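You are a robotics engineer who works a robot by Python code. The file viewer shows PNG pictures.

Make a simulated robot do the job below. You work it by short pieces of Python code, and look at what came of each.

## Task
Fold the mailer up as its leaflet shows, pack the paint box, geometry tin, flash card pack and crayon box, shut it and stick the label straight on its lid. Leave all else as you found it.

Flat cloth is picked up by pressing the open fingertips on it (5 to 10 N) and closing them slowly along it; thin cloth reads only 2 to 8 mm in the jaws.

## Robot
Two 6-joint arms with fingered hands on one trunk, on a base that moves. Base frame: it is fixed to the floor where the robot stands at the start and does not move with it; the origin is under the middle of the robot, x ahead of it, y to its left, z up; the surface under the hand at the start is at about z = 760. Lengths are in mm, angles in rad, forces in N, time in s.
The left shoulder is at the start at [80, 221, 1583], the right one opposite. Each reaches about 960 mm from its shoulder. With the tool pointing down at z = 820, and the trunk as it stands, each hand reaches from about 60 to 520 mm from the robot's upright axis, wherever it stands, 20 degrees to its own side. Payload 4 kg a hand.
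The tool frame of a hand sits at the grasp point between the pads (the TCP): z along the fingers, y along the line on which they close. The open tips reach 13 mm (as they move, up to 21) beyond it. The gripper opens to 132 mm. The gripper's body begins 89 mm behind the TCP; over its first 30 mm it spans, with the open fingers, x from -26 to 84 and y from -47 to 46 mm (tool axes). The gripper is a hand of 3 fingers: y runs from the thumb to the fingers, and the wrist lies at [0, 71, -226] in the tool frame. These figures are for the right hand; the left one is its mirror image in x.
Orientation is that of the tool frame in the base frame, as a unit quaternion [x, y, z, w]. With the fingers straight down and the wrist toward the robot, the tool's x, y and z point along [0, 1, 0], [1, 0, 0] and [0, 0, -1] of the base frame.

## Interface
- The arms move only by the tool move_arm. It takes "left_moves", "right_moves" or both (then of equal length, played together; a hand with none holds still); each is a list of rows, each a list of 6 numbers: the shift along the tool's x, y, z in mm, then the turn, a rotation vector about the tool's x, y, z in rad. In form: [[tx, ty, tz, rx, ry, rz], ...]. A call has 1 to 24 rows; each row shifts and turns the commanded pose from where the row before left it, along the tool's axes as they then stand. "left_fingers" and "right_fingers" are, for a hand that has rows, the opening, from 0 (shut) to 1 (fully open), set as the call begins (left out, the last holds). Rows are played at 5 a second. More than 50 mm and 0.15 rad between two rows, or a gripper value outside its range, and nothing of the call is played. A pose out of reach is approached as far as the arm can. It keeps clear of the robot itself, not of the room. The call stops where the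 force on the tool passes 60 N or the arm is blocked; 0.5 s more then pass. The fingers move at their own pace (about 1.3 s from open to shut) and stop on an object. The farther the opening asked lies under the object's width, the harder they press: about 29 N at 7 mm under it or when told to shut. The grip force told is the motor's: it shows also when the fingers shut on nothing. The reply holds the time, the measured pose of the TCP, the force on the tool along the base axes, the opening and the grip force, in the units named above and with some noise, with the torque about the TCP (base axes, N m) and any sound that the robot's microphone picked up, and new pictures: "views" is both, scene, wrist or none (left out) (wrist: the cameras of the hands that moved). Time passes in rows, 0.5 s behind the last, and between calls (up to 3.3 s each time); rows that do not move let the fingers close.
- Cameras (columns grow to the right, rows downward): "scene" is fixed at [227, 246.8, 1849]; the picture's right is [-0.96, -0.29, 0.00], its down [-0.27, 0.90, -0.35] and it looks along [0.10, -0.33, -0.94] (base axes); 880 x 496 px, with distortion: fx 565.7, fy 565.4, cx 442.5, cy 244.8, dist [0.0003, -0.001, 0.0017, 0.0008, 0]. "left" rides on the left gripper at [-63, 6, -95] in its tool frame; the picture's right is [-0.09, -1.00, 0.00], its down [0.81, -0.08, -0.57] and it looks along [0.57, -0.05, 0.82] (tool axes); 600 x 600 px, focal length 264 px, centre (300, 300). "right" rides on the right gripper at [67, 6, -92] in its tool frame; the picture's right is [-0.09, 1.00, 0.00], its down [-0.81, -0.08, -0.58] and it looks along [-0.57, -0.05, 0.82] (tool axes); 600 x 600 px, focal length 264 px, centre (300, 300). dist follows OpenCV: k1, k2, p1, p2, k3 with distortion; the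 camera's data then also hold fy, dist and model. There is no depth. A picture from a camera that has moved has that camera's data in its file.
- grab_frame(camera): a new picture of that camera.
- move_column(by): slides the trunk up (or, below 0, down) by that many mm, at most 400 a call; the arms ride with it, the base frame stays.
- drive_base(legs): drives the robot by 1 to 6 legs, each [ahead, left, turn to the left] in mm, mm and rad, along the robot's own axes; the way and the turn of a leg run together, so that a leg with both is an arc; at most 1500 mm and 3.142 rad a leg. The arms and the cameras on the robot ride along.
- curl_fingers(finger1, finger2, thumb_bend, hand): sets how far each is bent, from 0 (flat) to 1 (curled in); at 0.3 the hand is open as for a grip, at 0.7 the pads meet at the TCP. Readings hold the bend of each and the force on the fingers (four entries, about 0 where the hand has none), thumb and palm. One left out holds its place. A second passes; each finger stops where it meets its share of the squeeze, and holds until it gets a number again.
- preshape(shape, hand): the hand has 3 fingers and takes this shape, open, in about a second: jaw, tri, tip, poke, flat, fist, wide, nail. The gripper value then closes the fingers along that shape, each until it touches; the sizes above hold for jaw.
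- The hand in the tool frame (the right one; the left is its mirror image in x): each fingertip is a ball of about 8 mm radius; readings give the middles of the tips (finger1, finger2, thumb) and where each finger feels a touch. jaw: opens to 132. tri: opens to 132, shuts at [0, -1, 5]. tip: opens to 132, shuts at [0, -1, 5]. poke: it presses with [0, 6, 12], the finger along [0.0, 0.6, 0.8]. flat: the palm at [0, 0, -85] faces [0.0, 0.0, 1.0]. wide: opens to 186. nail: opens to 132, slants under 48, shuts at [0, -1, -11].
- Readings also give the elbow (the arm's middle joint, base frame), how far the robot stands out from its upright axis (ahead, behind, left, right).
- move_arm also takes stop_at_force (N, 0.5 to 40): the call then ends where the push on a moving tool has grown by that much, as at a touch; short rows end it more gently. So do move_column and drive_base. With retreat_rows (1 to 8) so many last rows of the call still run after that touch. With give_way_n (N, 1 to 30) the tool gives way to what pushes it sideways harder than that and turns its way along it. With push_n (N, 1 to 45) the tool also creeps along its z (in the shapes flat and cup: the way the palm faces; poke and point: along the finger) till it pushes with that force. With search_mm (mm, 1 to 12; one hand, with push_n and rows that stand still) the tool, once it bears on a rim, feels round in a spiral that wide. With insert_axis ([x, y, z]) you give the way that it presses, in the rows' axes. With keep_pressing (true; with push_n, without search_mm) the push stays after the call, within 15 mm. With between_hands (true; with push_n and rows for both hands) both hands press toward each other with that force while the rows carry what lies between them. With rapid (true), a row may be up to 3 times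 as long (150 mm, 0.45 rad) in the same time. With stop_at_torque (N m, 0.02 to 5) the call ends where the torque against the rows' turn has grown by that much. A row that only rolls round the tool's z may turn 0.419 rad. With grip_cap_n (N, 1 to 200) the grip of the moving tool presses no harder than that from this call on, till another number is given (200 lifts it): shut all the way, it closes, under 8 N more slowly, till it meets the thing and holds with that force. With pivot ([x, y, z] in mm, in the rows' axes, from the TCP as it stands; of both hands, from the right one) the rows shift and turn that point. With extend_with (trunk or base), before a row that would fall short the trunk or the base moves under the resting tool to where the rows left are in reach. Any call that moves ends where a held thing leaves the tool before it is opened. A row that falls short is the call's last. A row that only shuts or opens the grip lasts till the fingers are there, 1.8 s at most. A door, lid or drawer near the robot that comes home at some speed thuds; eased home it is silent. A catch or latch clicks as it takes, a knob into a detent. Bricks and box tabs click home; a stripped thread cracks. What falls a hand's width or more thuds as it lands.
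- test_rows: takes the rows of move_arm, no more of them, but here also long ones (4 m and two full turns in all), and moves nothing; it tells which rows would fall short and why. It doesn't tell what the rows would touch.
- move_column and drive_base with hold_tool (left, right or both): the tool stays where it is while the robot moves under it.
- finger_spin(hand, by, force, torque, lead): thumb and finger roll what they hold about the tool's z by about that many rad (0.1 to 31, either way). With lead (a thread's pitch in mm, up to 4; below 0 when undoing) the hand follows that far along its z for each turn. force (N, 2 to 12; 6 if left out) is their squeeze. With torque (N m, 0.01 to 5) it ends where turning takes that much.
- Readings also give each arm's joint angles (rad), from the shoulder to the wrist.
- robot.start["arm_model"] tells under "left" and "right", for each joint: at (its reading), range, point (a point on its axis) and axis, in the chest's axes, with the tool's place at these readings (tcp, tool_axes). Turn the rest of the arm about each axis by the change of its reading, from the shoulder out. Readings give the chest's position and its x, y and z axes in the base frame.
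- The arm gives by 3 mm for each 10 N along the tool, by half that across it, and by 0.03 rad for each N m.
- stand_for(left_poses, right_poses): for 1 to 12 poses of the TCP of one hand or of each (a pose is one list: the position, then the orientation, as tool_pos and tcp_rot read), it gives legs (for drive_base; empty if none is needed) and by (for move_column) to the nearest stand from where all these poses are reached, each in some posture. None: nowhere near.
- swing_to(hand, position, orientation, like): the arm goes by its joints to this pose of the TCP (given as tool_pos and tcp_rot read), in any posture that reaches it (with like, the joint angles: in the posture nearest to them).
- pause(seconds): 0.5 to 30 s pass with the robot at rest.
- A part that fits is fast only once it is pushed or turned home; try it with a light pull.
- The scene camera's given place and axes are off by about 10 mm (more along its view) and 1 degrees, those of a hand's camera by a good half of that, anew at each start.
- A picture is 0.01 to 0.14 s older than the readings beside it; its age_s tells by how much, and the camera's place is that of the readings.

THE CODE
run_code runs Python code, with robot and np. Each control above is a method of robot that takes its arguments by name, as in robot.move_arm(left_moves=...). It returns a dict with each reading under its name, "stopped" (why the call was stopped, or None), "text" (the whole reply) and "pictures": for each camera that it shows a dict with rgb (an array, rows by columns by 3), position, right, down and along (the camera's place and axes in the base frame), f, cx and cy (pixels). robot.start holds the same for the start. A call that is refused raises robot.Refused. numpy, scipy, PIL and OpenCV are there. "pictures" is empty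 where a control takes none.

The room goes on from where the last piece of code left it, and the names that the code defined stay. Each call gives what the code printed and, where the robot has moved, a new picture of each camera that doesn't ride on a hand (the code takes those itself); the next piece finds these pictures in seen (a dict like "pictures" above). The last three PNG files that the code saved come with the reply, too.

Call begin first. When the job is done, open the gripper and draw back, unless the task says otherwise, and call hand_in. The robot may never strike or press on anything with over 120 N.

Request:
begin()

```text
The code runs in /workdir/runs/start0.
time_s: 0.0
left_tool_pos: [333.0, 403.0, 863.6]
left_tcp_rot: [0.708, 0.707, 0.0, -0.001]
left_ft_force: [0.2, -0.4, -0.4]
left_torque: [0.0, -0.02, 0.0]
left_opening: 132.4
left_grip_force: 0.1
left_shape: jaw
left_bend: [0.3, 0.3, 0.3]
left_finger forces: [0.1, 0.0, 0.0, 0.0, 0.0, 0.0]
left_fingertips: [[-11.6, 74.0, 4.5], [12.1, 74.0, 4.5], [-0.4, -75.0, 3.6]]
left_joint angles: [0.515, 0.024, 0.0, 1.304, -0.346, -1.937, -0.538]
left_elbow: [121.3, 243.3, 1209.5]
right_tool_pos: [435.3, -228.4, 865.1]
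right_tcp_rot: [0.707, 0.707, -0.002, -0.001]
right_ft_force: [0.1, 0.3, 0.0]
right_torque: [0.0, -0.01, 0.01]
right_opening: 131.9
right_grip_force: 0.0
right_shape: jaw
right_bend: [0.3, 0.3, 0.3]
right_finger forces: [0.0, 0.1, 0.0, 0.0, 0.1, 0.0]
right_fingertips: [[12.1, 73.9, 4.9], [-11.9, 74.7, 5.3], [-0.5, -74.6, 4.0]]
right_joint angles: [0.019, 0.182, 0.0, 1.114, -0.012, -1.991, -0.019]
right_elbow: [184.7, -222.9, 1220.1]
trunk travel left (down, up): [-836.0, 4.0]
robot x, y, heading: [-0.5, -0.8, 0.001]
stands out: [561.0, 290.0, 457.0, 293.0]
chest position: [2.8, 0.2, 1583.7]
chest axes: [[1.0, 0.0, -0.0019], [0.0, 1.0, -0.0003], [0.0019, 0.0003, 1.0]]
at 0 s; pictures: scene
```

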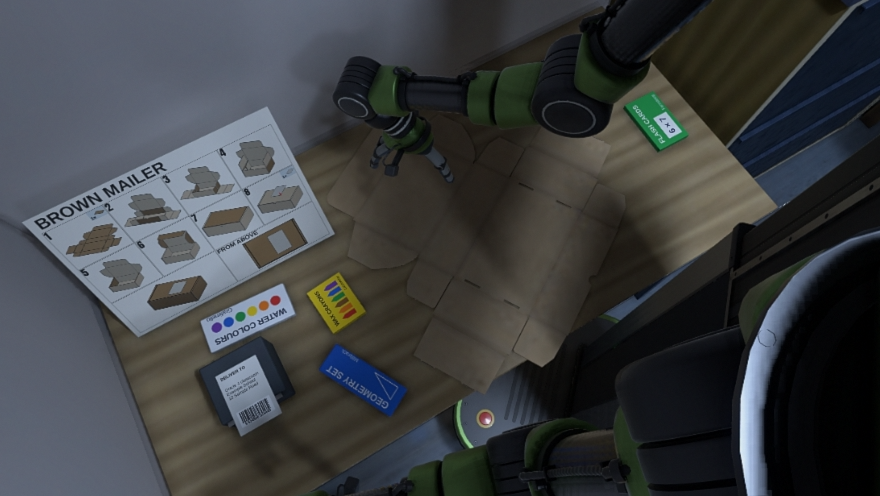

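```python
import numpy as np, cv2
from PIL import Image
print(robot.start.keys())
print({k:(v if k!='pictures' else None) for k,v in robot.start.items() if k in ['arm_model']})
sc=robot.start['pictures']['scene']
print({k:v for k,v in sc.items() if k!='rgb'})
def save(a,name,scale=1):
    im=Image.fromarray(np.asarray(a).astype(np.uint8))
    if scale!=1: im=im.resize((int(im.width*scale),int(im.height*scale)),Image.LANCZOS)
    im.save(name)
L=robot.grab_frame(camera='left'); R=robot.grab_frame(camera='right')
print(L.keys())
save(L['pictures']['left']['rgb'],'l.png',1.5);save(R['pictures']['right']['rgb'],'r.png',1.5)
save(sc['rgb'][90:350,10:350],'leaf.png',4)
```

```text
dict_keys(['stopped', 'text', 'time_s', 'left_tool_pos', 'left_tcp_rot', 'left_ft_force', 'left_torque', 'left_opening', 'left_grip_force', 'left_shape', 'left_bend', 'left_finger forces', 'left_fingertips', 'left_joint angles', 'left_elbow', 'right_tool_pos', 'right_tcp_rot', 'right_ft_force', 'right_torque', 'right_opening', 'right_grip_force', 'right_shape', 'right_bend', 'right_finger forces', 'right_fingertips', 'right_joint angles', 'right_elbow', 'trunk travel left (down, up)', 'robot x, y, heading', 'stands out', 'chest position', 'chest axes', 'pictures', 'arm_model'])
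{'arm_model': {'left': {'at': [0.51452, 0.02443, 0.0, 1.30411, -0.3454, -1.93766, -0.53739], 'range': [[-1.8675, 1.8675], [-1.15192, 2.16421], [0.0, 0.0], [0.03491, 2.56563], [-2.86234, 2.86234], [-2.00713, 2.00713], [-3.00197, 3.00197]], 'point': [[76.8, 220.3, 104.0], [77.0, 220.3, 0.4], [79.6, 221.7, -112.1], [118.7, 243.6, -373.5], [203.4, 291.5, -436.4], [400.0, 402.6, -491.8], [355.2, 402.6, -545.5]], 'axis': [[-0.0019, -0.0003, 1.0], [0.4922, -0.8705, 0.0007], [0.0, 0.0, 0.0], [0.4922, -0.8705, 0.0007], [-0.8455, -0.4779, 0.2381], [0.393, -0.8589, -0.3283], [0.6407, -0.0003, 0.7678]], 'slides': [False, False, False, False, False, False, False], 'tcp': [330.0, 402.7, -717.6], 'tool_axes': [[0.0, 1.0, 0.0003], [1.0, 0.0, 0.0028], [0.0028, 0.0003, -1.0]]}, 'right': {'at': [0.01868, 0.18099, 0.0, 1.11317, -0.01292, -1.99125, -0.01937], 'range': [[-1.8675, 1.8675], [-1.15192, 2.16421], [0.0, 0.0], [0.03491, 2.56563], [-2.86234, 2.86234], [-2.00713, 2.00713], [-3.00197, 3.00197]], 'point': [[76.8, -221.4, 103.8], [77.0, -221.3, 0.2], [97.5, -221.7, -110.4], [182.5, -223.2, -361.6], [277.5, -224.9, -427.8], [501.4, -229.1, -490.9], [456.5, -229.0, -544.7]], 'axis': [[0.0019, 0.0003, -1.0], [-0.0186, -0.9998, -0.0004], [0.0, 0.0, 0.0], [-0.0186, -0.9998, -0.0004], [0.9623, -0.0178, -0.2713], [-0.0151, -0.9998, 0.0121], [-0.6406, 0.0004, -0.7679]], 'slides': [False, False, False, False, False, False, False], 'tcp': [431.3, -229.0, -716.7], 'tool_axes': [[0.0003, 1.0, 0.0003], [1.0, -0.0003, 0.0028], [0.0028, 0.0003, -1.0]]}}}
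{'position': array([ 227. ,  246.8, 1849. ]), 'right': array([-0.9568, -0.2909,  0.    ]), 'down': array([-0.2729,  0.8974, -0.3468]), 'along': array([ 0.1009, -0.3318, -0.938 ]), 'f': 565.7, 'cx': 442.5, 'cy': 244.8, 'fy': 565.4, 'dist': array([ 0.0003, -0.001 ,  0.0017,  0.0008,  0.    ]), 'model': 'radial', 'age_s': 0.087}
dict_keys(['stopped', 'text', 'taken', 'pictures'])
at 0 s; pictures: l.png, r.png, leaf.png
```

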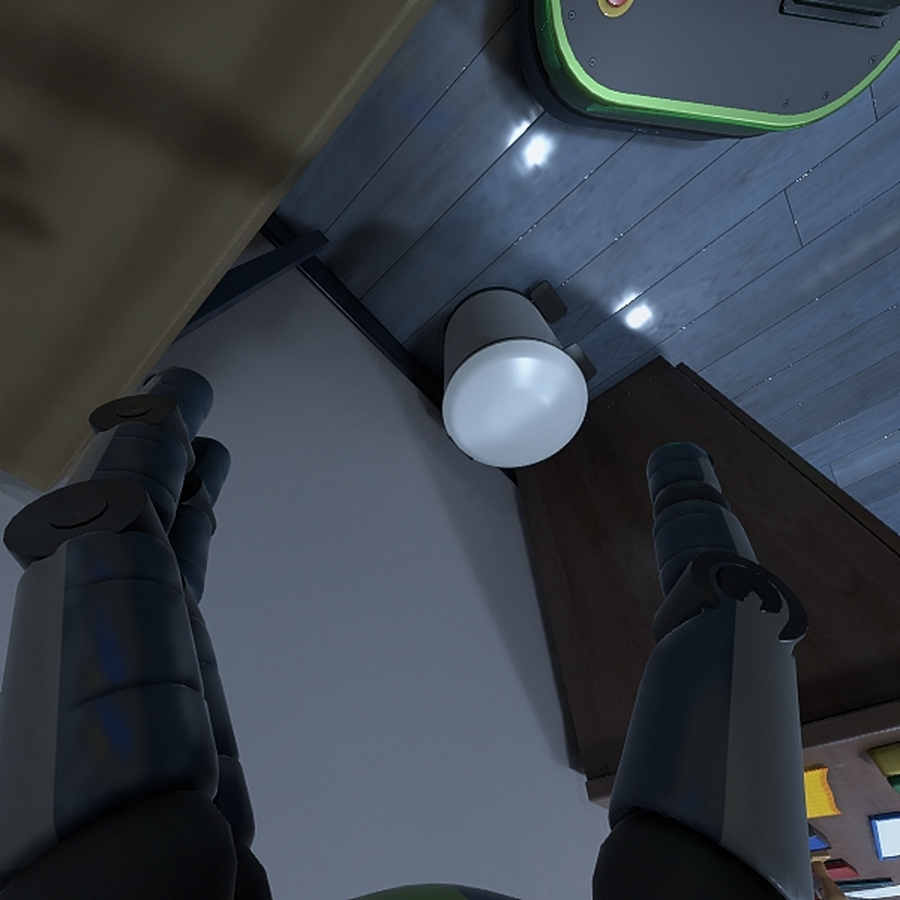

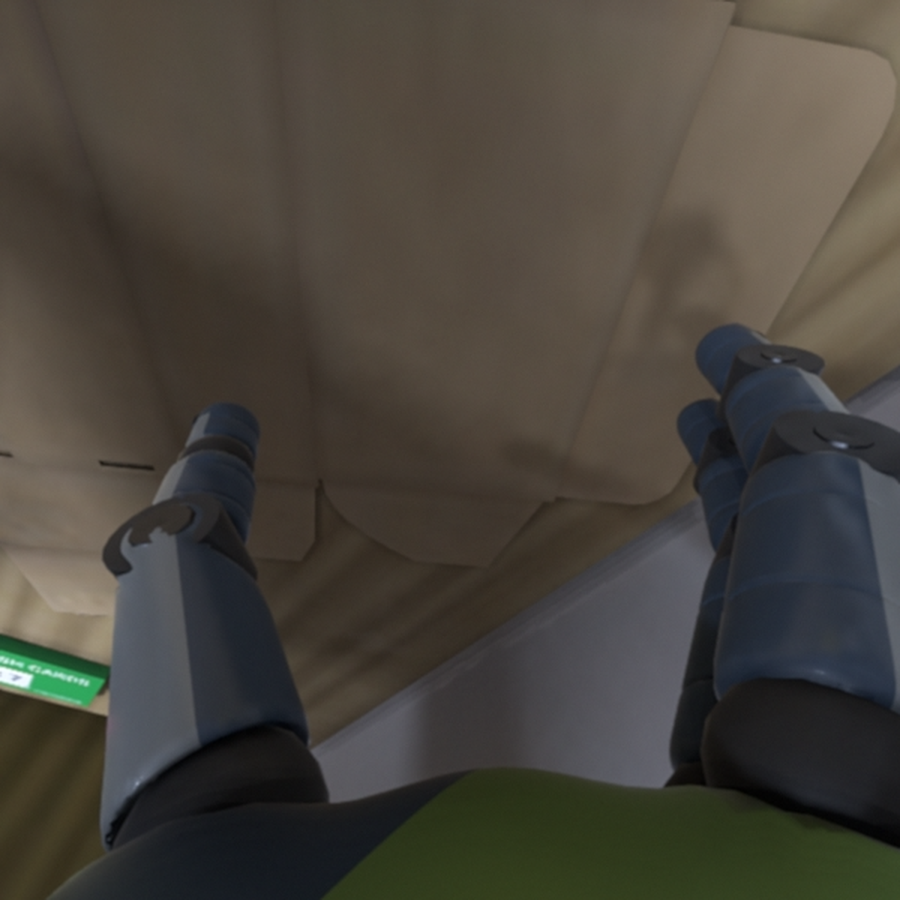

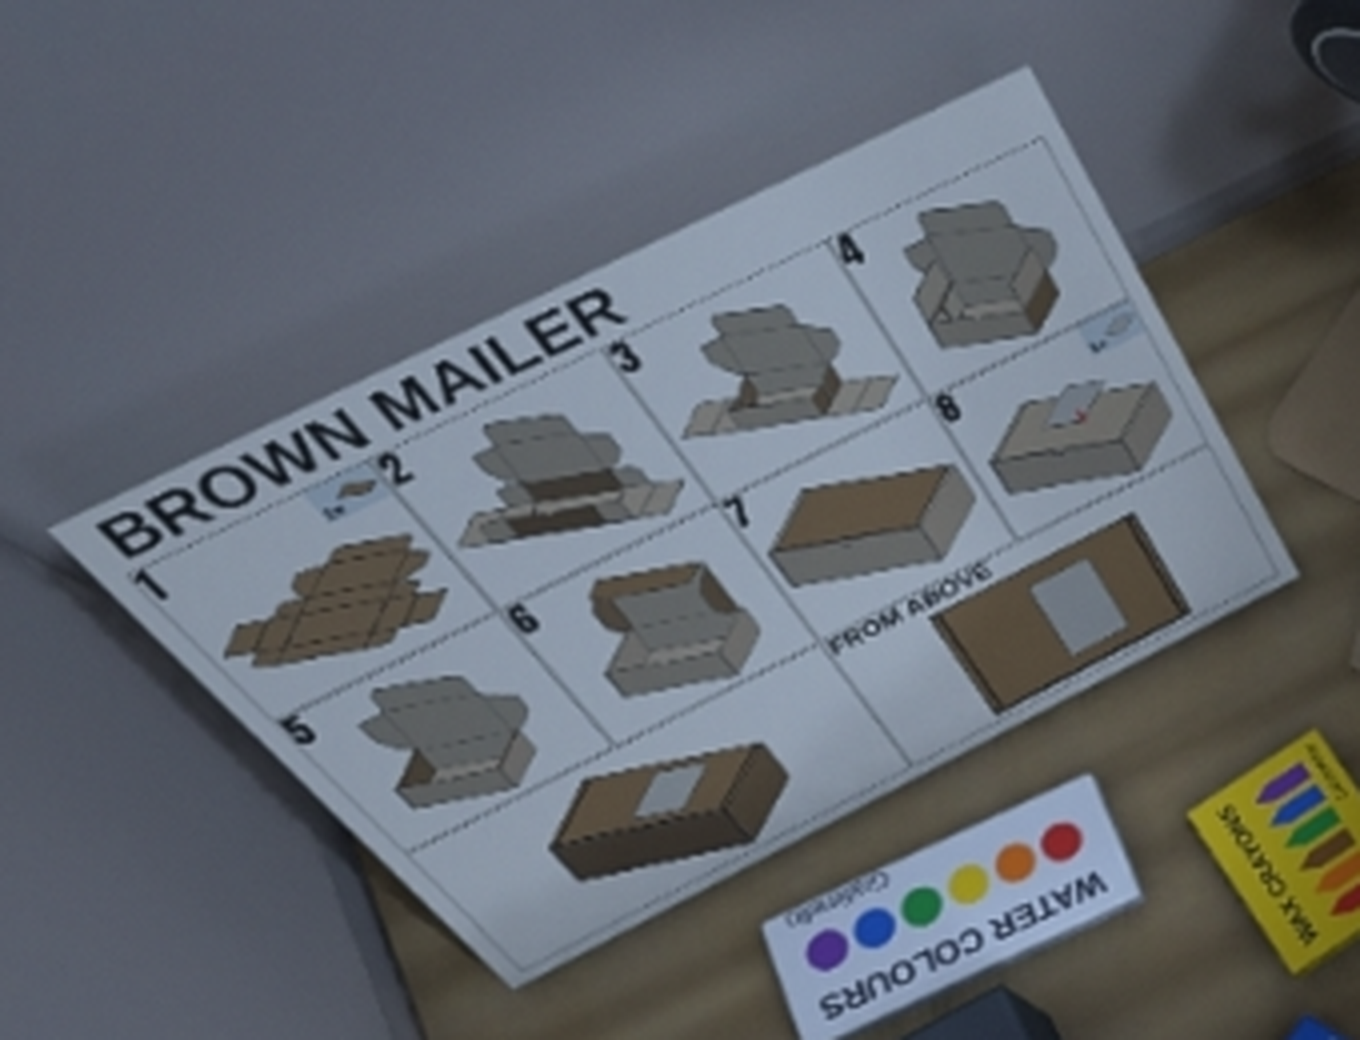

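```python
from scipy.spatial.transform import Rotation as Rot
def proj(cam,P):
    P=np.asarray(P,float)
    d=P-cam['position']
    z=d@cam['along']; x=(d@cam['right'])/z; y=(d@cam['down'])/z
    if 'dist' in cam:
        k1,k2,p1,p2,k3=cam['dist']; r2=x*x+y*y
        rad=1+k1*r2+k2*r2**2+k3*r2**3
        x,y=x*rad+2*p1*x*y+p2*(r2+2*x*x), y*rad+p1*(r2+2*y*y)+2*p2*x*y
    u=cam['f']*x+cam['cx']; v=cam.get('fy',cam['f'])*y+cam['cy']
    u=np.where(z>0,u,-1e4); v=np.where(z>0,v,-1e4)
    return np.stack([u,v],-1)
def ray(cam,u,v):
    x=(u-cam['cx'])/cam['f']; y=(v-cam['cy'])/cam.get('fy',cam['f'])
    if 'dist' in cam:
        x,y=cv2.undistortPoints(np.array([[[x,y]]],float),np.eye(3),np.array(cam['dist'],float))[0,0]
    d=cam['along']+x*cam['right']+y*cam['down']
    return d/np.linalg.norm(d)
def onz(cam,u,v,z=760):
    d=ray(cam,u,v); t=(z-cam['position'][2])/d[2]
    return cam['position']+t*d
def ortho(cam,x0,x1,y0,y1,z=760,s=1.0,grid=50,gain=1.0):
    # up = +x, left = +y
    xs=np.arange(x1,x0,-1/s); ys=np.arange(y1,y0,-1/s)
    X,Y=np.meshgrid(xs,ys,indexing='ij')
    uv=proj(cam,np.stack([X,Y,np.full_like(X,z)],-1)).astype(np.float32)
    im=cv2.remap(cam['rgb'],uv[...,0],uv[...,1],cv2.INTER_CUBIC)
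    im=np.clip(im.astype(float)*gain,0,255).astype(np.uint8)
    if grid:
        ov=im.copy()
        for x in np.arange(np.ceil(x0/grid)*grid,x1,grid):
            r=int((x1-x)*s); cv2.line(ov,(0,r),(im.shape[1],r),(255,255,0),1)
        for y in np.arange(np.ceil(y0/grid)*grid,y1,grid):
            c=int((y1-y)*s); cv2.line(ov,(c,0),(c,im.shape[0]),(255,255,0),1)
        im=cv2.addWeighted(ov,0.25,im,0.75,0)
        for x in np.arange(np.ceil(x0/grid)*grid,x1,grid):
            cv2.putText(im,str(int(x)),(2,int((x1-x)*s)-2),0,0.4,(255,255,0),1)
        for y in np.arange(np.ceil(y0/grid)*grid,y1,grid):
            cv2.putText(im,str(int(y)),(int((y1-y)*s)+2,12),0,0.4,(255,255,0),1)
    return im
save(ortho(sc,-350,1000,-900,550,760,0.9,100,1.6),'o.png')
save(np.clip(sc['rgb'][90:410,300:660]*2.0,0,255),'blank.png',3.5)
```

```text
at 0 s; pictures: o.png, blank.png
```

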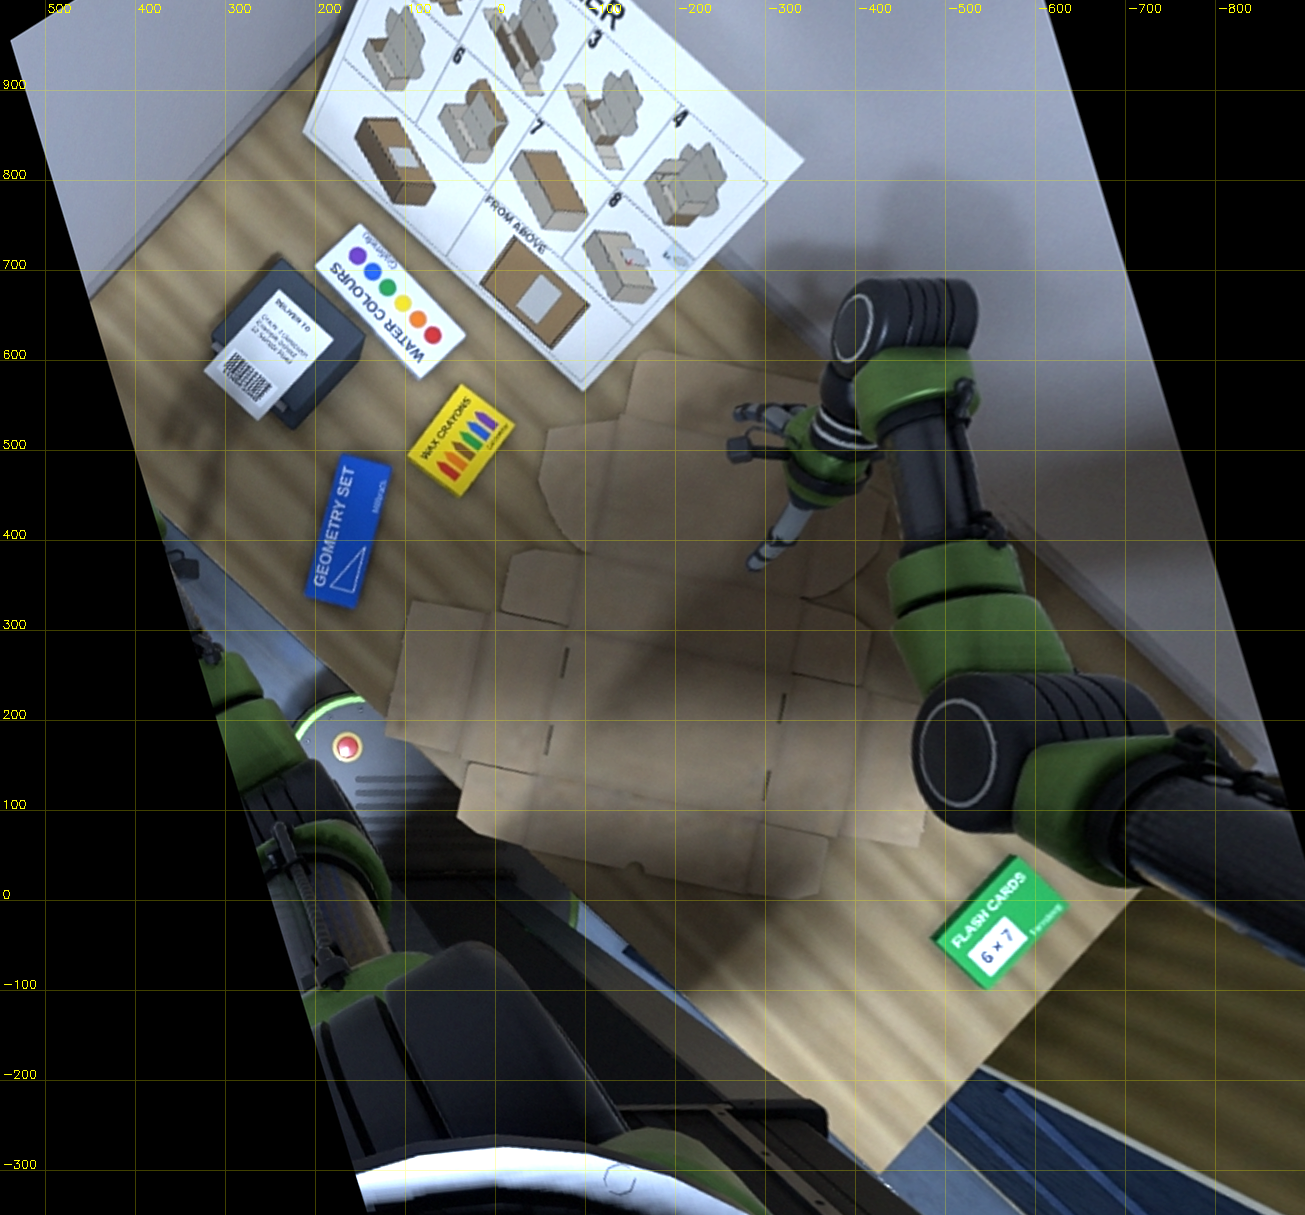

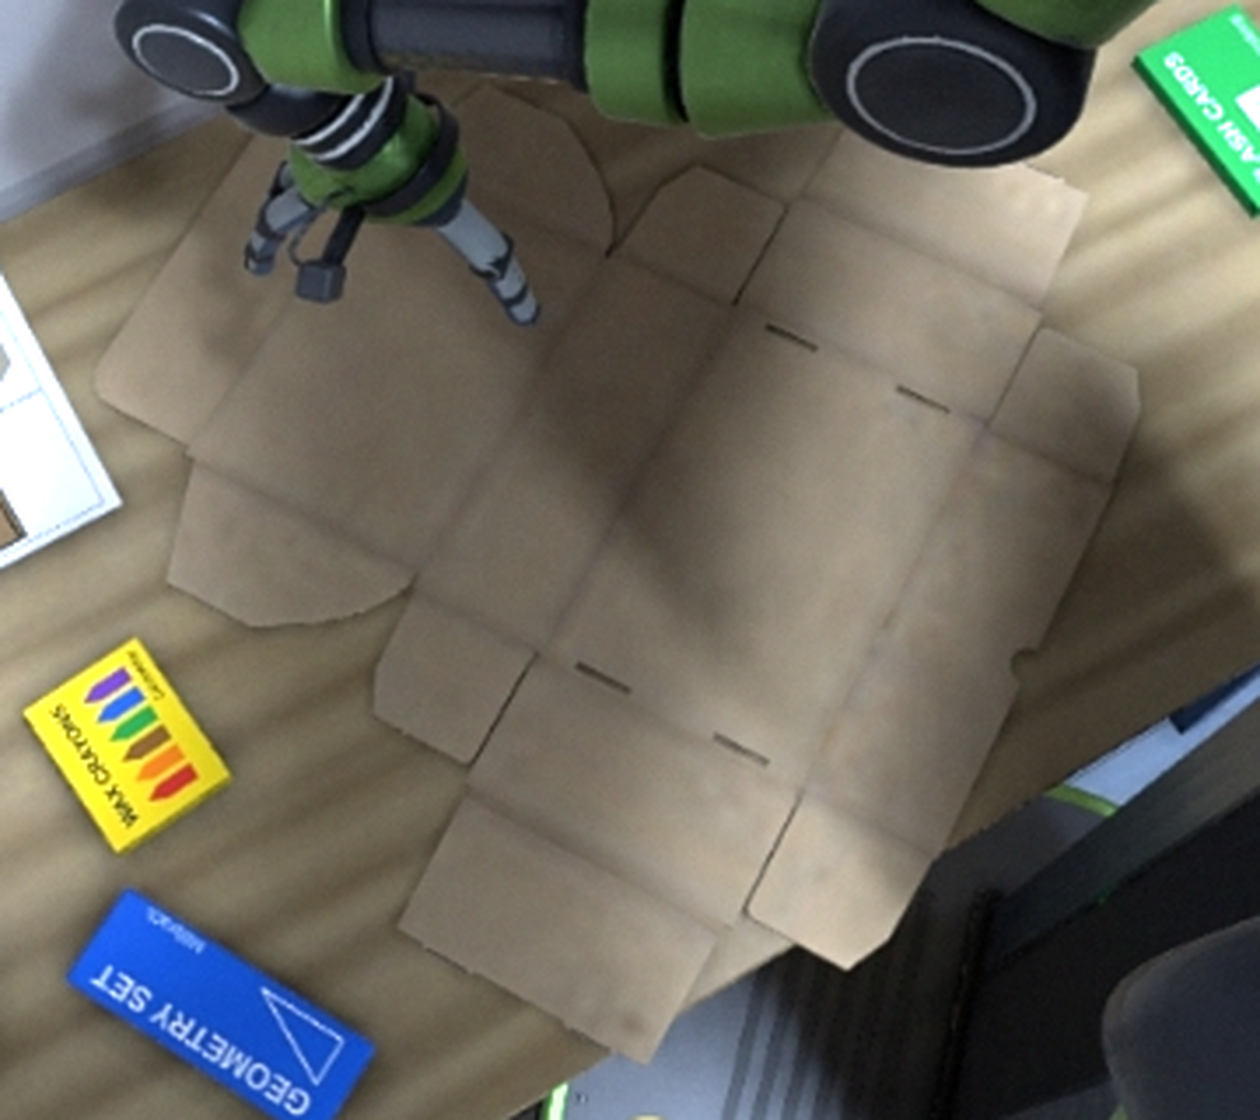

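```python
from scipy.optimize import least_squares
AM=robot.start['arm_model']
S={'r':robot.start}
def upd(r):
    S['r']=dict(S['r']); S['r'].update({k:v for k,v in r.items()})
    return r
def pose(h):
    r=S['r']; return np.array(r[h+'_tool_pos'],float), Rot.from_quat(r[h+'_tcp_rot']).as_matrix()
def chest():
    r=S['r']; return np.array(r['chest position'],float), np.array(r['chest axes'],float).T
def fk(h,q,ch=None):
    m=AM[h]; Rm=np.eye(3); t=np.zeros(3); pts=[]
    for i in range(7):
        p=np.array(m['point'][i]); a=np.array(m['axis'][i])
        pts.append(Rm@p+t)
        if i==2: continue
        Ri=Rot.from_rotvec(a/np.linalg.norm(a)*(q[i]-m['at'][i])).as_matrix()
        t=t+Rm@(p-Ri@p); Rm=Rm@Ri
    P=Rm@np.array(m['tcp'])+t; RT=Rm@np.array(m['tool_axes']).T
    cp,cR=ch if ch is not None else chest()
    return cp+cR@P, cR@RT, [cp+cR@x for x in pts]
for h in ['left','right']:
    P,RT,pts=fk(h,S['r'][h+'_joint angles']); print(P,pose(h)[0]); print(RT.round(3)); print(np.round(pts))
print(L['text']); print({k:v for k,v in L['pictures']['left'].items() if k!='rgb'})
print([a for a in dir(robot) if not a.startswith('_')])
```

```text
[331.11037513 402.77745016 865.17099374] [333.  403.  863.6]
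[[ 0.     1.     0.001]
 [ 1.    -0.     0.   ]
 [ 0.     0.001 -1.   ]]
[[  80.  221. 1687.]
 [  80.  221. 1584.]
 [  82.  222. 1471.]
 [ 121.  244. 1210.]
 [ 205.  292. 1147.]
 [ 402.  403. 1091.]
 [ 357.  403. 1037.]]
[ 433.81514948 -228.96458396  866.79395352] [ 435.3 -228.4  865.1]
[[ 0.001  1.     0.003]
 [ 1.    -0.001  0.001]
 [ 0.001  0.003 -1.   ]]
[[  80. -221. 1687.]
 [  80. -221. 1584.]
 [ 100. -222. 1473.]
 [ 185. -223. 1222.]
 [ 280. -225. 1156.]
 [ 504. -229. 1093.]
 [ 459. -229. 1039.]]
taken
{'position': array([339.4, 340.2, 958.9]), 'right': array([-9.958e-01, -9.210e-02,  1.000e-04]), 'down': array([-0.0752,  0.8145,  0.5752]), 'along': array([-0.053 ,  0.5728, -0.818 ]), 'f': 263.7, 'cx': 300.0, 'cy': 300.0, 'age_s': 0.038}
['Refused', 'start']
at 0 s; pictures: none, as the robot has not moved
```

```python
JI=[0,1,3,4,5,6]
def ik(h,P,RT,q0=None,ch=None,margin=0.03):
    if q0 is None: q0=S['r'][h+'_joint angles']
    rg=np.array(AM[h]['range'])[JI]
    lo,hi=rg[:,0]+margin,rg[:,1]-margin
    def full(x):
        q=np.zeros(7); q[JI]=x; return q
    def f(x):
        p,r,_=fk(h,full(x),ch)
        return np.r_[(p-P)/200, Rot.from_matrix(r@RT.T).as_rotvec()]
    x0=np.clip(np.array(q0)[JI],lo+1e-3,hi-1e-3)
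    s=least_squares(f,x0,bounds=(lo,hi),max_nfev=60)
    return full(s.x), np.linalg.norm(s.fun[:3])*200, np.linalg.norm(s.fun[3:])
def ik_all(h,P,RT,ch=None):
    out=[]
    for j4 in [-2.2,-1,0,1,2.2]:
      for j5 in [-1.2,1.2]:
        for j6 in [-2.2,0,2.2]:
            q,e,a=ik(h,P,RT,[0,0,0,1.3,j4,j5,j6],ch)
            if e<2 and a<0.01 and not any(np.abs(q-o).max()<0.05 for o in out): out.append(q)
    return out
CMD={h:pose(h) for h in ['left','right']}
def sync(h=None):
    for k in ([h] if h else ['left','right']): CMD[k]=pose(k)
def interp(a,b,n):
    (p0,R0),(p1,R1)=a,b
    rv=Rot.from_matrix(R0.T@R1).as_rotvec()
    return [(p0+(p1-p0)*k/n, R0@Rot.from_rotvec(rv*k/n).as_matrix()) for k in range(1,n+1)]
def nsteps(a,b,step,astep):
    return max(1,int(np.ceil(max(np.linalg.norm(b[0]-a[0])/step, Rot.from_matrix(a[1].T@b[1]).magnitude()/astep)-1e-6)))
def torows(start,path):
    rows=[];p0,R0=start
    for p,R_ in path:
        rows.append([float(v) for v in np.r_[R0.T@(p-p0),Rot.from_matrix(R0.T@R_).as_rotvec()]]); p0,R0=p,R_
    return rows
def mkpaths(way,step,astep):
    n=max(len(w) for w in way.values())
    cur={h:CMD[h] for h in way}; paths={h:[] for h in way}
    for i in range(n):
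        tg={}
        for h,w in way.items():
            t=w[min(i,len(w)-1)]
            if isinstance(t,tuple) and len(t)==2: tg[h]=(np.array(t[0],float),t[1])
            else: tg[h]=(np.array(t,float),cur[h][1])
        m=max(nsteps(cur[h],tg[h],step,astep) for h in way)
        for h in way:
            paths[h]+=interp(cur[h],tg[h],m); cur[h]=tg[h]
    return paths
def brief(r,hs=('left','right')):
    for h in hs:
        p,R_=pose(h); 
        print(h[0],'pos',p.round(1),'err',(p-CMD[h][0]).round(1),'aerr %.3f'%Rot.from_matrix(R_.T@CMD[h][1]).magnitude(),'F',S['r'][h+'_ft_force'],'open',S['r'][h+'_opening'],'ff',S['r'][h+'_finger forces'],'q',np.round(S['r'][h+'_joint angles'],2)[JI])
    extra=[l for l in r['text'].split('\n') if not any(l.startswith(k) for k in ('left_','right_','time_s','trunk travel','robot x','stands out','chest'))]
    if r.get('stopped') or extra: print('  stopped:',r.get('stopped'),extra)
def mv(left=None,right=None,lf=None,rf=None,step=30,astep=0.12,quiet=False,still=0,**kw):
    way={h:w for h,w in (('left',left),('right',right)) if w is not None}
    paths=mkpaths(way,step,astep)
    for h in paths: paths[h]+= [paths[h][-1]]*still
    n=len(next(iter(paths.values())))
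    for i in range(0,n,24):
        args=dict(kw)
        for h in way: args[h+'_moves']=torows(CMD[h],paths[h][i:i+24])
        if i==0:
            if lf is not None: args['left_fingers']=lf
            if rf is not None: args['right_fingers']=rf
        r=upd(robot.move_arm(**args))
        for h in way: CMD[h]=paths[h][i:i+24][-1]
        if r['stopped']: break
    if not quiet or r['stopped']: brief(r,list(way))
    if r['stopped'] or 'push_n' in kw:
        for h in way: sync(h)
    return r
def test(left=None,right=None):
    way={h:w for h,w in (('left',left),('right',right)) if w is not None}
    paths=mkpaths(way,1e4,1.5)
    r=robot.test_rows(**{h+'_moves':torows(CMD[h],paths[h]) for h in way})
    print(r['text']); return r
def grab(c):
    return robot.grab_frame(camera=c)['pictures'][c]
def unit(v): v=np.array(v,float); return v/np.linalg.norm(v)
def frame(z,y):
    z=unit(z); y=np.array(y,float); y=unit(y-z*(y@z)); return np.stack([np.cross(y,z),y,z],1)
CAMT={'left':(np.array([-63,6,-95.]),np.array([[-0.09,-1,0],[0.81,-0.08,-0.57],[0.57,-0.05,0.82]])),
      'right':(np.array([67,6,-92.]),np.array([[-0.09,1,0],[-0.81,-0.08,-0.58],[-0.57,-0.05,0.82]]))}
for h,g in (('left',L),('right',R)):
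    c=g['pictures'][h]; p,R_=pose(h)
    CAMT[h]=(R_.T@(c['position']-p), np.array([R_.T@c[k] for k in ('right','down','along')]))
    print(CAMT[h])
def campose(h,C,T,down):
    a=unit(np.array(T,float)-C); d=np.array(down,float); d=unit(d-a*(d@a)); r=np.cross(d,a)
    M=np.stack([r,d,a],1)@CAMT[h][1]
    M=Rot.from_matrix(M).as_matrix()
    return np.array(C,float)-M@CAMT[h][0], M
# leaflet
cs=[(24,222),(269,107),(334,234),(138,336)]
bl,br=onz(sc,*cs[3],763),onz(sc,*cs[2],763)
e=unit(br-bl)
tops=[]
for (u,v),b in ((cs[0],bl),(cs[1],br)):
    d=ray(sc,u,v); t=((b-sc['position'])@e)/(d@e); tops.append(sc['position']+t*d)
print(bl,br,tops)
```

```text
(array([-62.65621797,   6.35389296, -95.39767499]), array([[-0.09350816, -0.99566807,  0.00117623],
       [ 0.81520444, -0.07716385, -0.57394059],
       [ 0.57156853, -0.05265193,  0.81888341]]))
(array([ 66.4703536 ,   5.91106079, -91.72001664]), array([[-0.09160177,  0.9957947 , -0.00329589],
       [-0.81521296, -0.07683888, -0.57402664],
       [-0.57184255, -0.05002766,  0.8188293 ]]))
[852.56449759 213.16671269 763.        ] [564.84959163 -95.06399022 763.        ] [array([ 963.76614823,  109.36662997, 1020.57338322]), array([ 623.29639307, -149.62057989, 1116.31127507])]
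at 0 s; pictures: none, as the robot has not moved
```

```python
for C in [(560,200,1020),(520,230,1020)]:
  for dn in [(0,0,-1),(0,0,1),(0.67,0.74,0),(-0.67,-0.74,0)]:
    p,M=campose('left',np.array(C,float),(760,20,900),dn)
    print(C,dn,p.round(),M[:,2].round(2),M[:,1].round(2),[q[JI].round(2) for q in ik_all('left',p,M)])
```

```text
(560, 200, 1020) (0, 0, -1) [638. 129. 976.] [ 0.73 -0.66  0.19] [0.65 0.75 0.09] []
(560, 200, 1020) (0, 0, 1) [637. 131. 971.] [ 0.38 -0.34 -0.86] [-0.73 -0.69 -0.05] [array([-0.14,  0.12,  1.39, -0.45, -0.71, -1.83]), array([-0.14,  0.12,  1.39,  2.69,  0.71,  1.31])]
(560, 200, 1020) (0.67, 0.74, 0) [635. 128. 973.] [ 0.17 -0.93 -0.34] [ 0.21 -0.3   0.93] [array([ 0.18,  0.64,  0.45,  0.57, -1.26, -1.7 ]), array([ 0.18,  0.64,  0.45, -2.58,  1.26,  1.44]), array([ 0.18,  0.82,  0.06,  0.61, -1.1 , -1.82])]
(560, 200, 1020) (-0.67, -0.74, 0) [640. 132. 974.] [ 0.94 -0.07 -0.33] [-0.28  0.36 -0.89] [array([-0.14,  0.09,  0.86, -0.2 ,  0.95,  2.97])]
(520, 230, 1020) (0, 0, -1) [601. 158. 983.] [ 0.73 -0.64  0.25] [0.64 0.76 0.09] []
(520, 230, 1020) (0, 0, 1) [600. 161. 977.] [ 0.43 -0.37 -0.83] [-0.71 -0.7  -0.05] [array([-0.07, -0.01,  1.55, -0.36, -0.66, -1.9 ]), array([-0.07, -0.01,  1.55,  2.78,  0.66,  1.24])]
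(520, 230, 1020) (0.67, 0.74, 0) [598. 157. 979.] [ 0.2  -0.94 -0.29] [ 0.17 -0.26  0.95] [array([ 0.26,  0.43,  0.81,  0.58, -1.39, -1.71]), array([ 0.26,  0.43,  0.81, -2.56,  1.39,  1.43])]
(520, 230, 1020) (-0.67, -0.74, 0) [603. 162. 980.] [ 0.96 -0.07 -0.28] [-0.25  0.33 -0.91] []
at 0 s; pictures: none, as the robot has not moved
```

```python
p,M=campose('left',np.array((530,220,1030),float),(760,20,930),(0,0,1))
test(left=[(333,403,980),(p,M)])
mv(left=[(333,403,980),(p,M)],step=40,astep=0.14)
c=grab('left'); save(np.rot90(c['rgb'],2),'l.png',2)
```

```text
left hand would fall short: row 1, 2 (row 1: joint 5 at its end (1 is at the shoulder); short by 92.0 mm and 0.0 rad; another posture of the arm reaches the last pose; with extend_with the robot looks for a place from which the rows are in reach)
left fingertips at the last pose, as now bent (base frame): [[554.0, 103.0, 978.0], [567.0, 89.0, 992.0], [666.0, 202.0, 994.0]]
l pos [331.7 403.2 889.6] err [-279.9  253.4 -101.8] aerr 2.419 F [0.0, 0.4, 0.8] open 132.4 ff [0.0, 0.1, 0.1, 0.0, 0.0, 0.0] q [ 0.52 -0.01  1.42 -0.36 -2.01 -0.57]
  stopped: None ['left hand out of reach, approached as far as the arm can: row 1 (row 1: joint 5 at its end (1 is at the shoulder); short by 11.0 mm and 0.0 rad)', "left joints allow a turn about the tool's z of: [2.443, 0.0]"]
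at 2 s; pictures: scene, l.png
```

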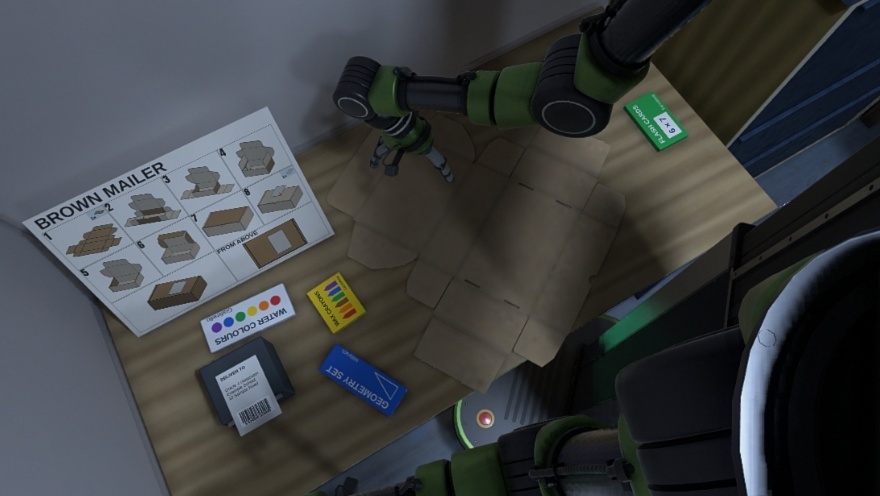

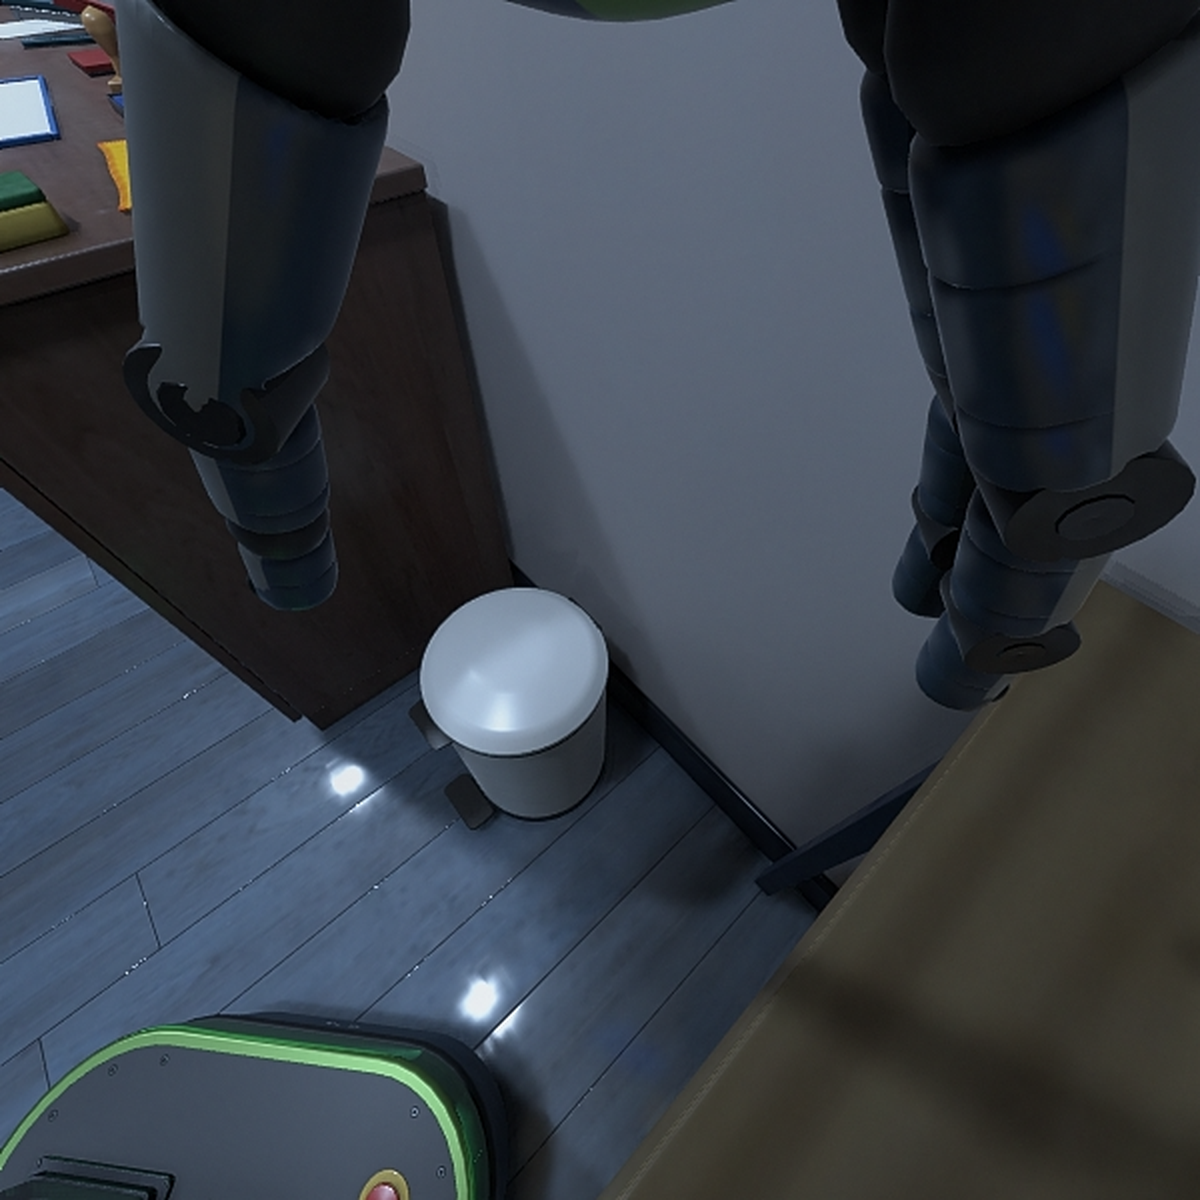

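```python
sync()
def qnow(h): return np.array(S['r'][h+'_joint angles'],float)
def simpath(h,path,q=None,verbose=True):
    q=qnow(h) if q is None else q; worst=0; qs=[]
    for i,(p,M) in enumerate(path):
        q2,e,a=ik(h,p,M,q,margin=0.0)
        if e>4 or a>0.02:
            if verbose: print('IK FAIL',h,i,len(path),p.round(),round(e,1),round(a,3),q2[JI].round(2))
            return None
        if np.abs(q2-q).max()>0.7 and verbose: print('jump',h,i,q[JI].round(2),q2[JI].round(2))
        q=q2; qs.append(q)
    return qs
class Bad(Exception): pass
def mv(left=None,right=None,lf=None,rf=None,step=30,astep=0.12,quiet=False,still=0,check=True,**kw):
    way={h:w for h,w in (('left',left),('right',right)) if w is not None}
    paths=mkpaths(way,step,astep)
    if check:
        for h in paths:
            pp=paths[h]; k=max(1,len(pp)//25)
            if simpath(h,pp[k-1::k]+[pp[-1]]) is None: raise Bad('path')
    for h in paths: paths[h]+= [paths[h][-1]]*still
    n=len(next(iter(paths.values()))); bad=False
    for i in range(0,n,24):
        args=dict(kw)
        for h in way: args[h+'_moves']=torows(CMD[h],paths[h][i:i+24])
        if i==0:
            if lf is not None: args['left_fingers']=lf
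            if rf is not None: args['right_fingers']=rf
        r=upd(robot.move_arm(**args))
        for h in way: CMD[h]=paths[h][i:i+24][-1]
        bad='out of reach' in r['text']
        if r['stopped'] or bad: break
        if 'sound' in r['text'] and (quiet or i+24<n): print([l for l in r['text'].split('\n') if 'sound' in l])
    if not quiet or r['stopped'] or bad: brief(r,list(way))
    if r['stopped'] or bad or 'push_n' in kw:
        for h in way: sync(h)
    if bad: raise Bad('reach')
    return r
def jway(h,p,M,qg=None,n=None):
    q0,_,_=ik(h,*CMD[h],qnow(h),margin=0.0)
    q1,e,a=ik(h,p,M,q0 if qg is None else qg)
    if e>2 or a>0.01:
        sols=ik_all(h,p,M); print('sols',[s[JI].round(2) for s in sols])
        if not sols: raise Bad('no ik')
        q1=min(sols,key=lambda s:np.abs(s-q0).sum())
    n=n or max(2,int(np.abs(q1-q0).max()/0.1))
    w=[fk(h,q0+(q1-q0)*k/n)[:2] for k in range(1,n)]+[(np.array(p,float),M)]
    return w
w=jway('left',p,M)
print(np.array([x[0] for x in w]).round())
```

```text
[[363. 395. 888.]
 [393. 384. 889.]
 [422. 371. 891.]
 [450. 355. 896.]
 [476. 337. 902.]
 [499. 318. 910.]
 [521. 296. 918.]
 [540. 274. 928.]
 [558. 251. 939.]
 [574. 226. 950.]
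 [588. 201. 963.]
 [601. 176. 976.]
 [612. 150. 991.]]
at 2 s; pictures: none, as the robot has not moved
```

```python
add=[0,10,25,45,60,65,65,60,50,40,30,15,0]
w2=[(a+np.array([0,0,d]),b) for (a,b),d in zip(w,add)]
mv(left=w2,step=48,astep=0.145)
c=grab('left'); save(np.rot90(c['rgb'],2),'l.png',2)
```

```text
l pos [611.  149.6 994. ] err [-0.6 -0.2  2.6] aerr 0.004 F [1.2, 0.3, -0.5] open 132.4 ff [0.0, 0.1, 0.1, 0.0, 0.0, 0.0] q [-0.08 -0.01  1.58 -0.35 -0.66 -1.89]
  stopped: None ["left joints allow a turn about the tool's z of: [0.349, -5.411]"]
at 8 s; pictures: scene, l.png
```

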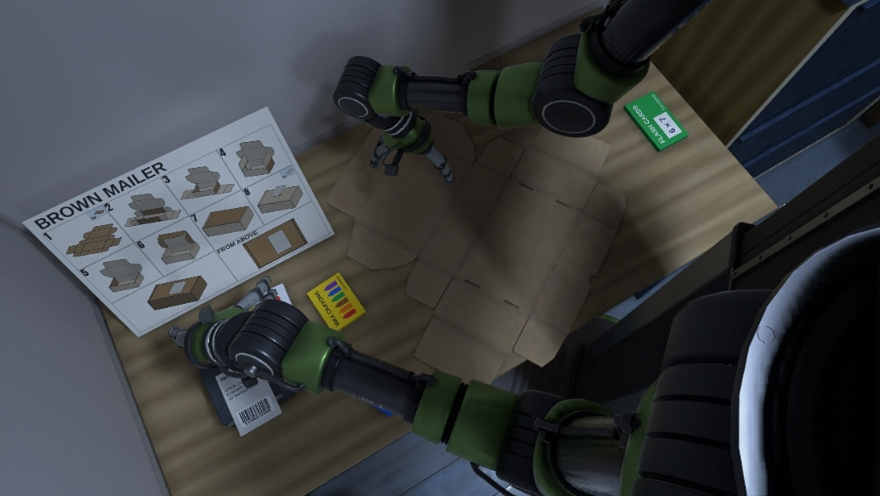

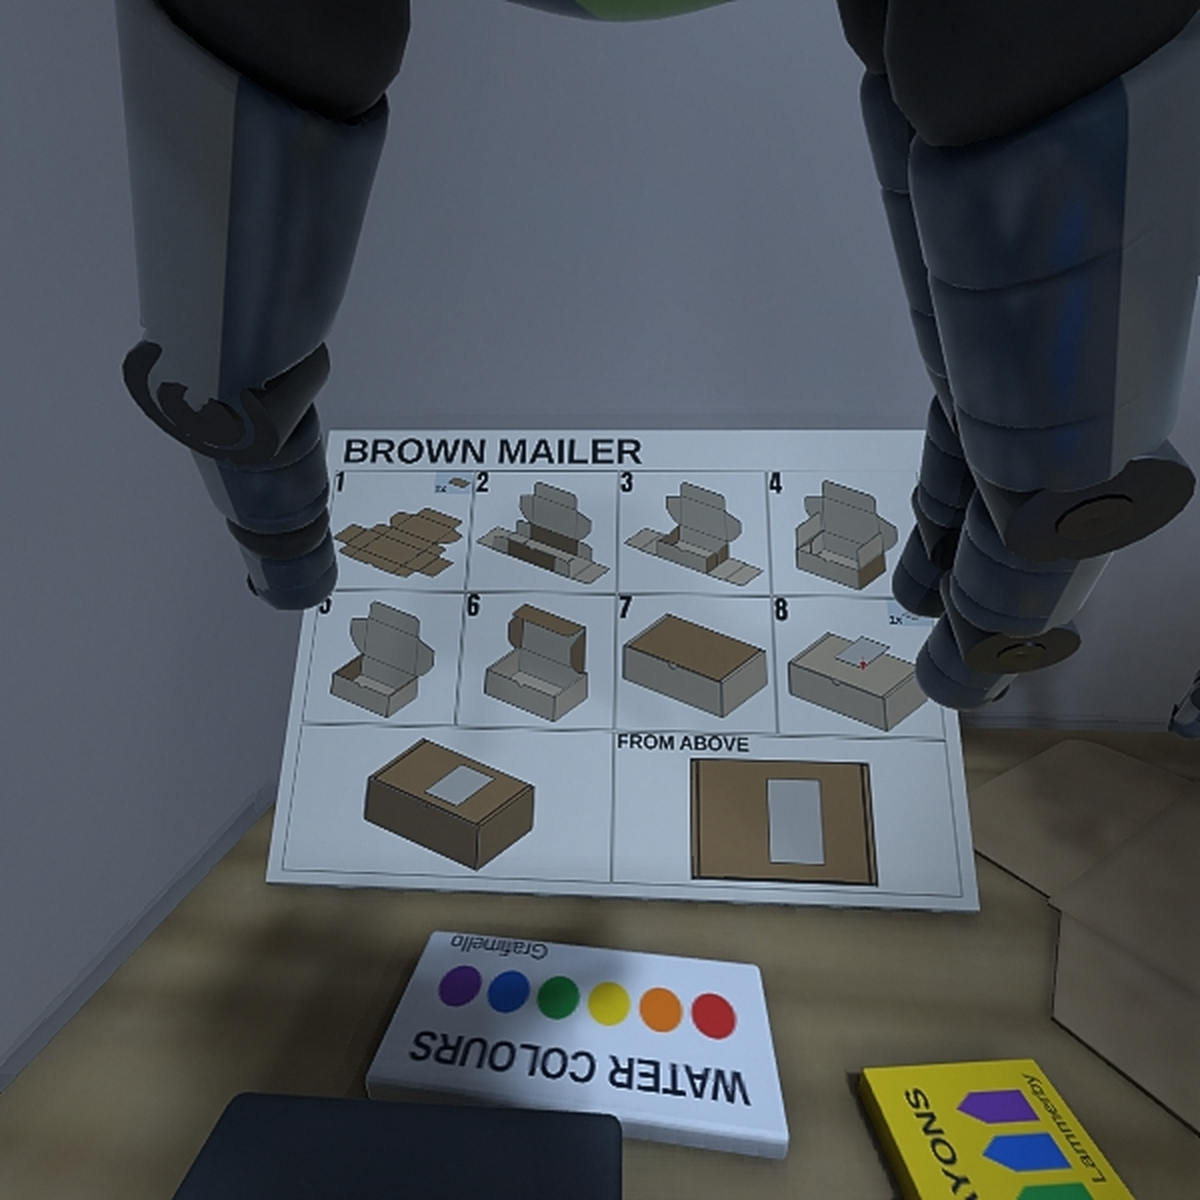

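```python
c0=c
p,M=campose('left',np.array((615,140,1020),float),(790,-20,920),(0,0,1))
print(p)
mv(left=[(p,M)],step=30)
c=grab('left'); a=np.rot90(c['rgb'],2); save(np.clip(a[170:520,100:500]*1.4,0,255),'l.png',3.5)
```

```text
[692.18288922  70.22266131 972.66275656]
l pos [690.7  70.1 977. ] err [-1.5 -0.1  4.3] aerr 0.005 F [0.0, 0.5, 0.1] open 132.4 ff [0.0, 0.1, 0.0, 0.1, 0.0, 0.0] q [-0.25  0.3   1.18 -0.57 -0.7  -1.66]
  stopped: None ["left joints allow a turn about the tool's z of: [0.524, -5.236]"]
at 10 s; pictures: scene, l.png
```

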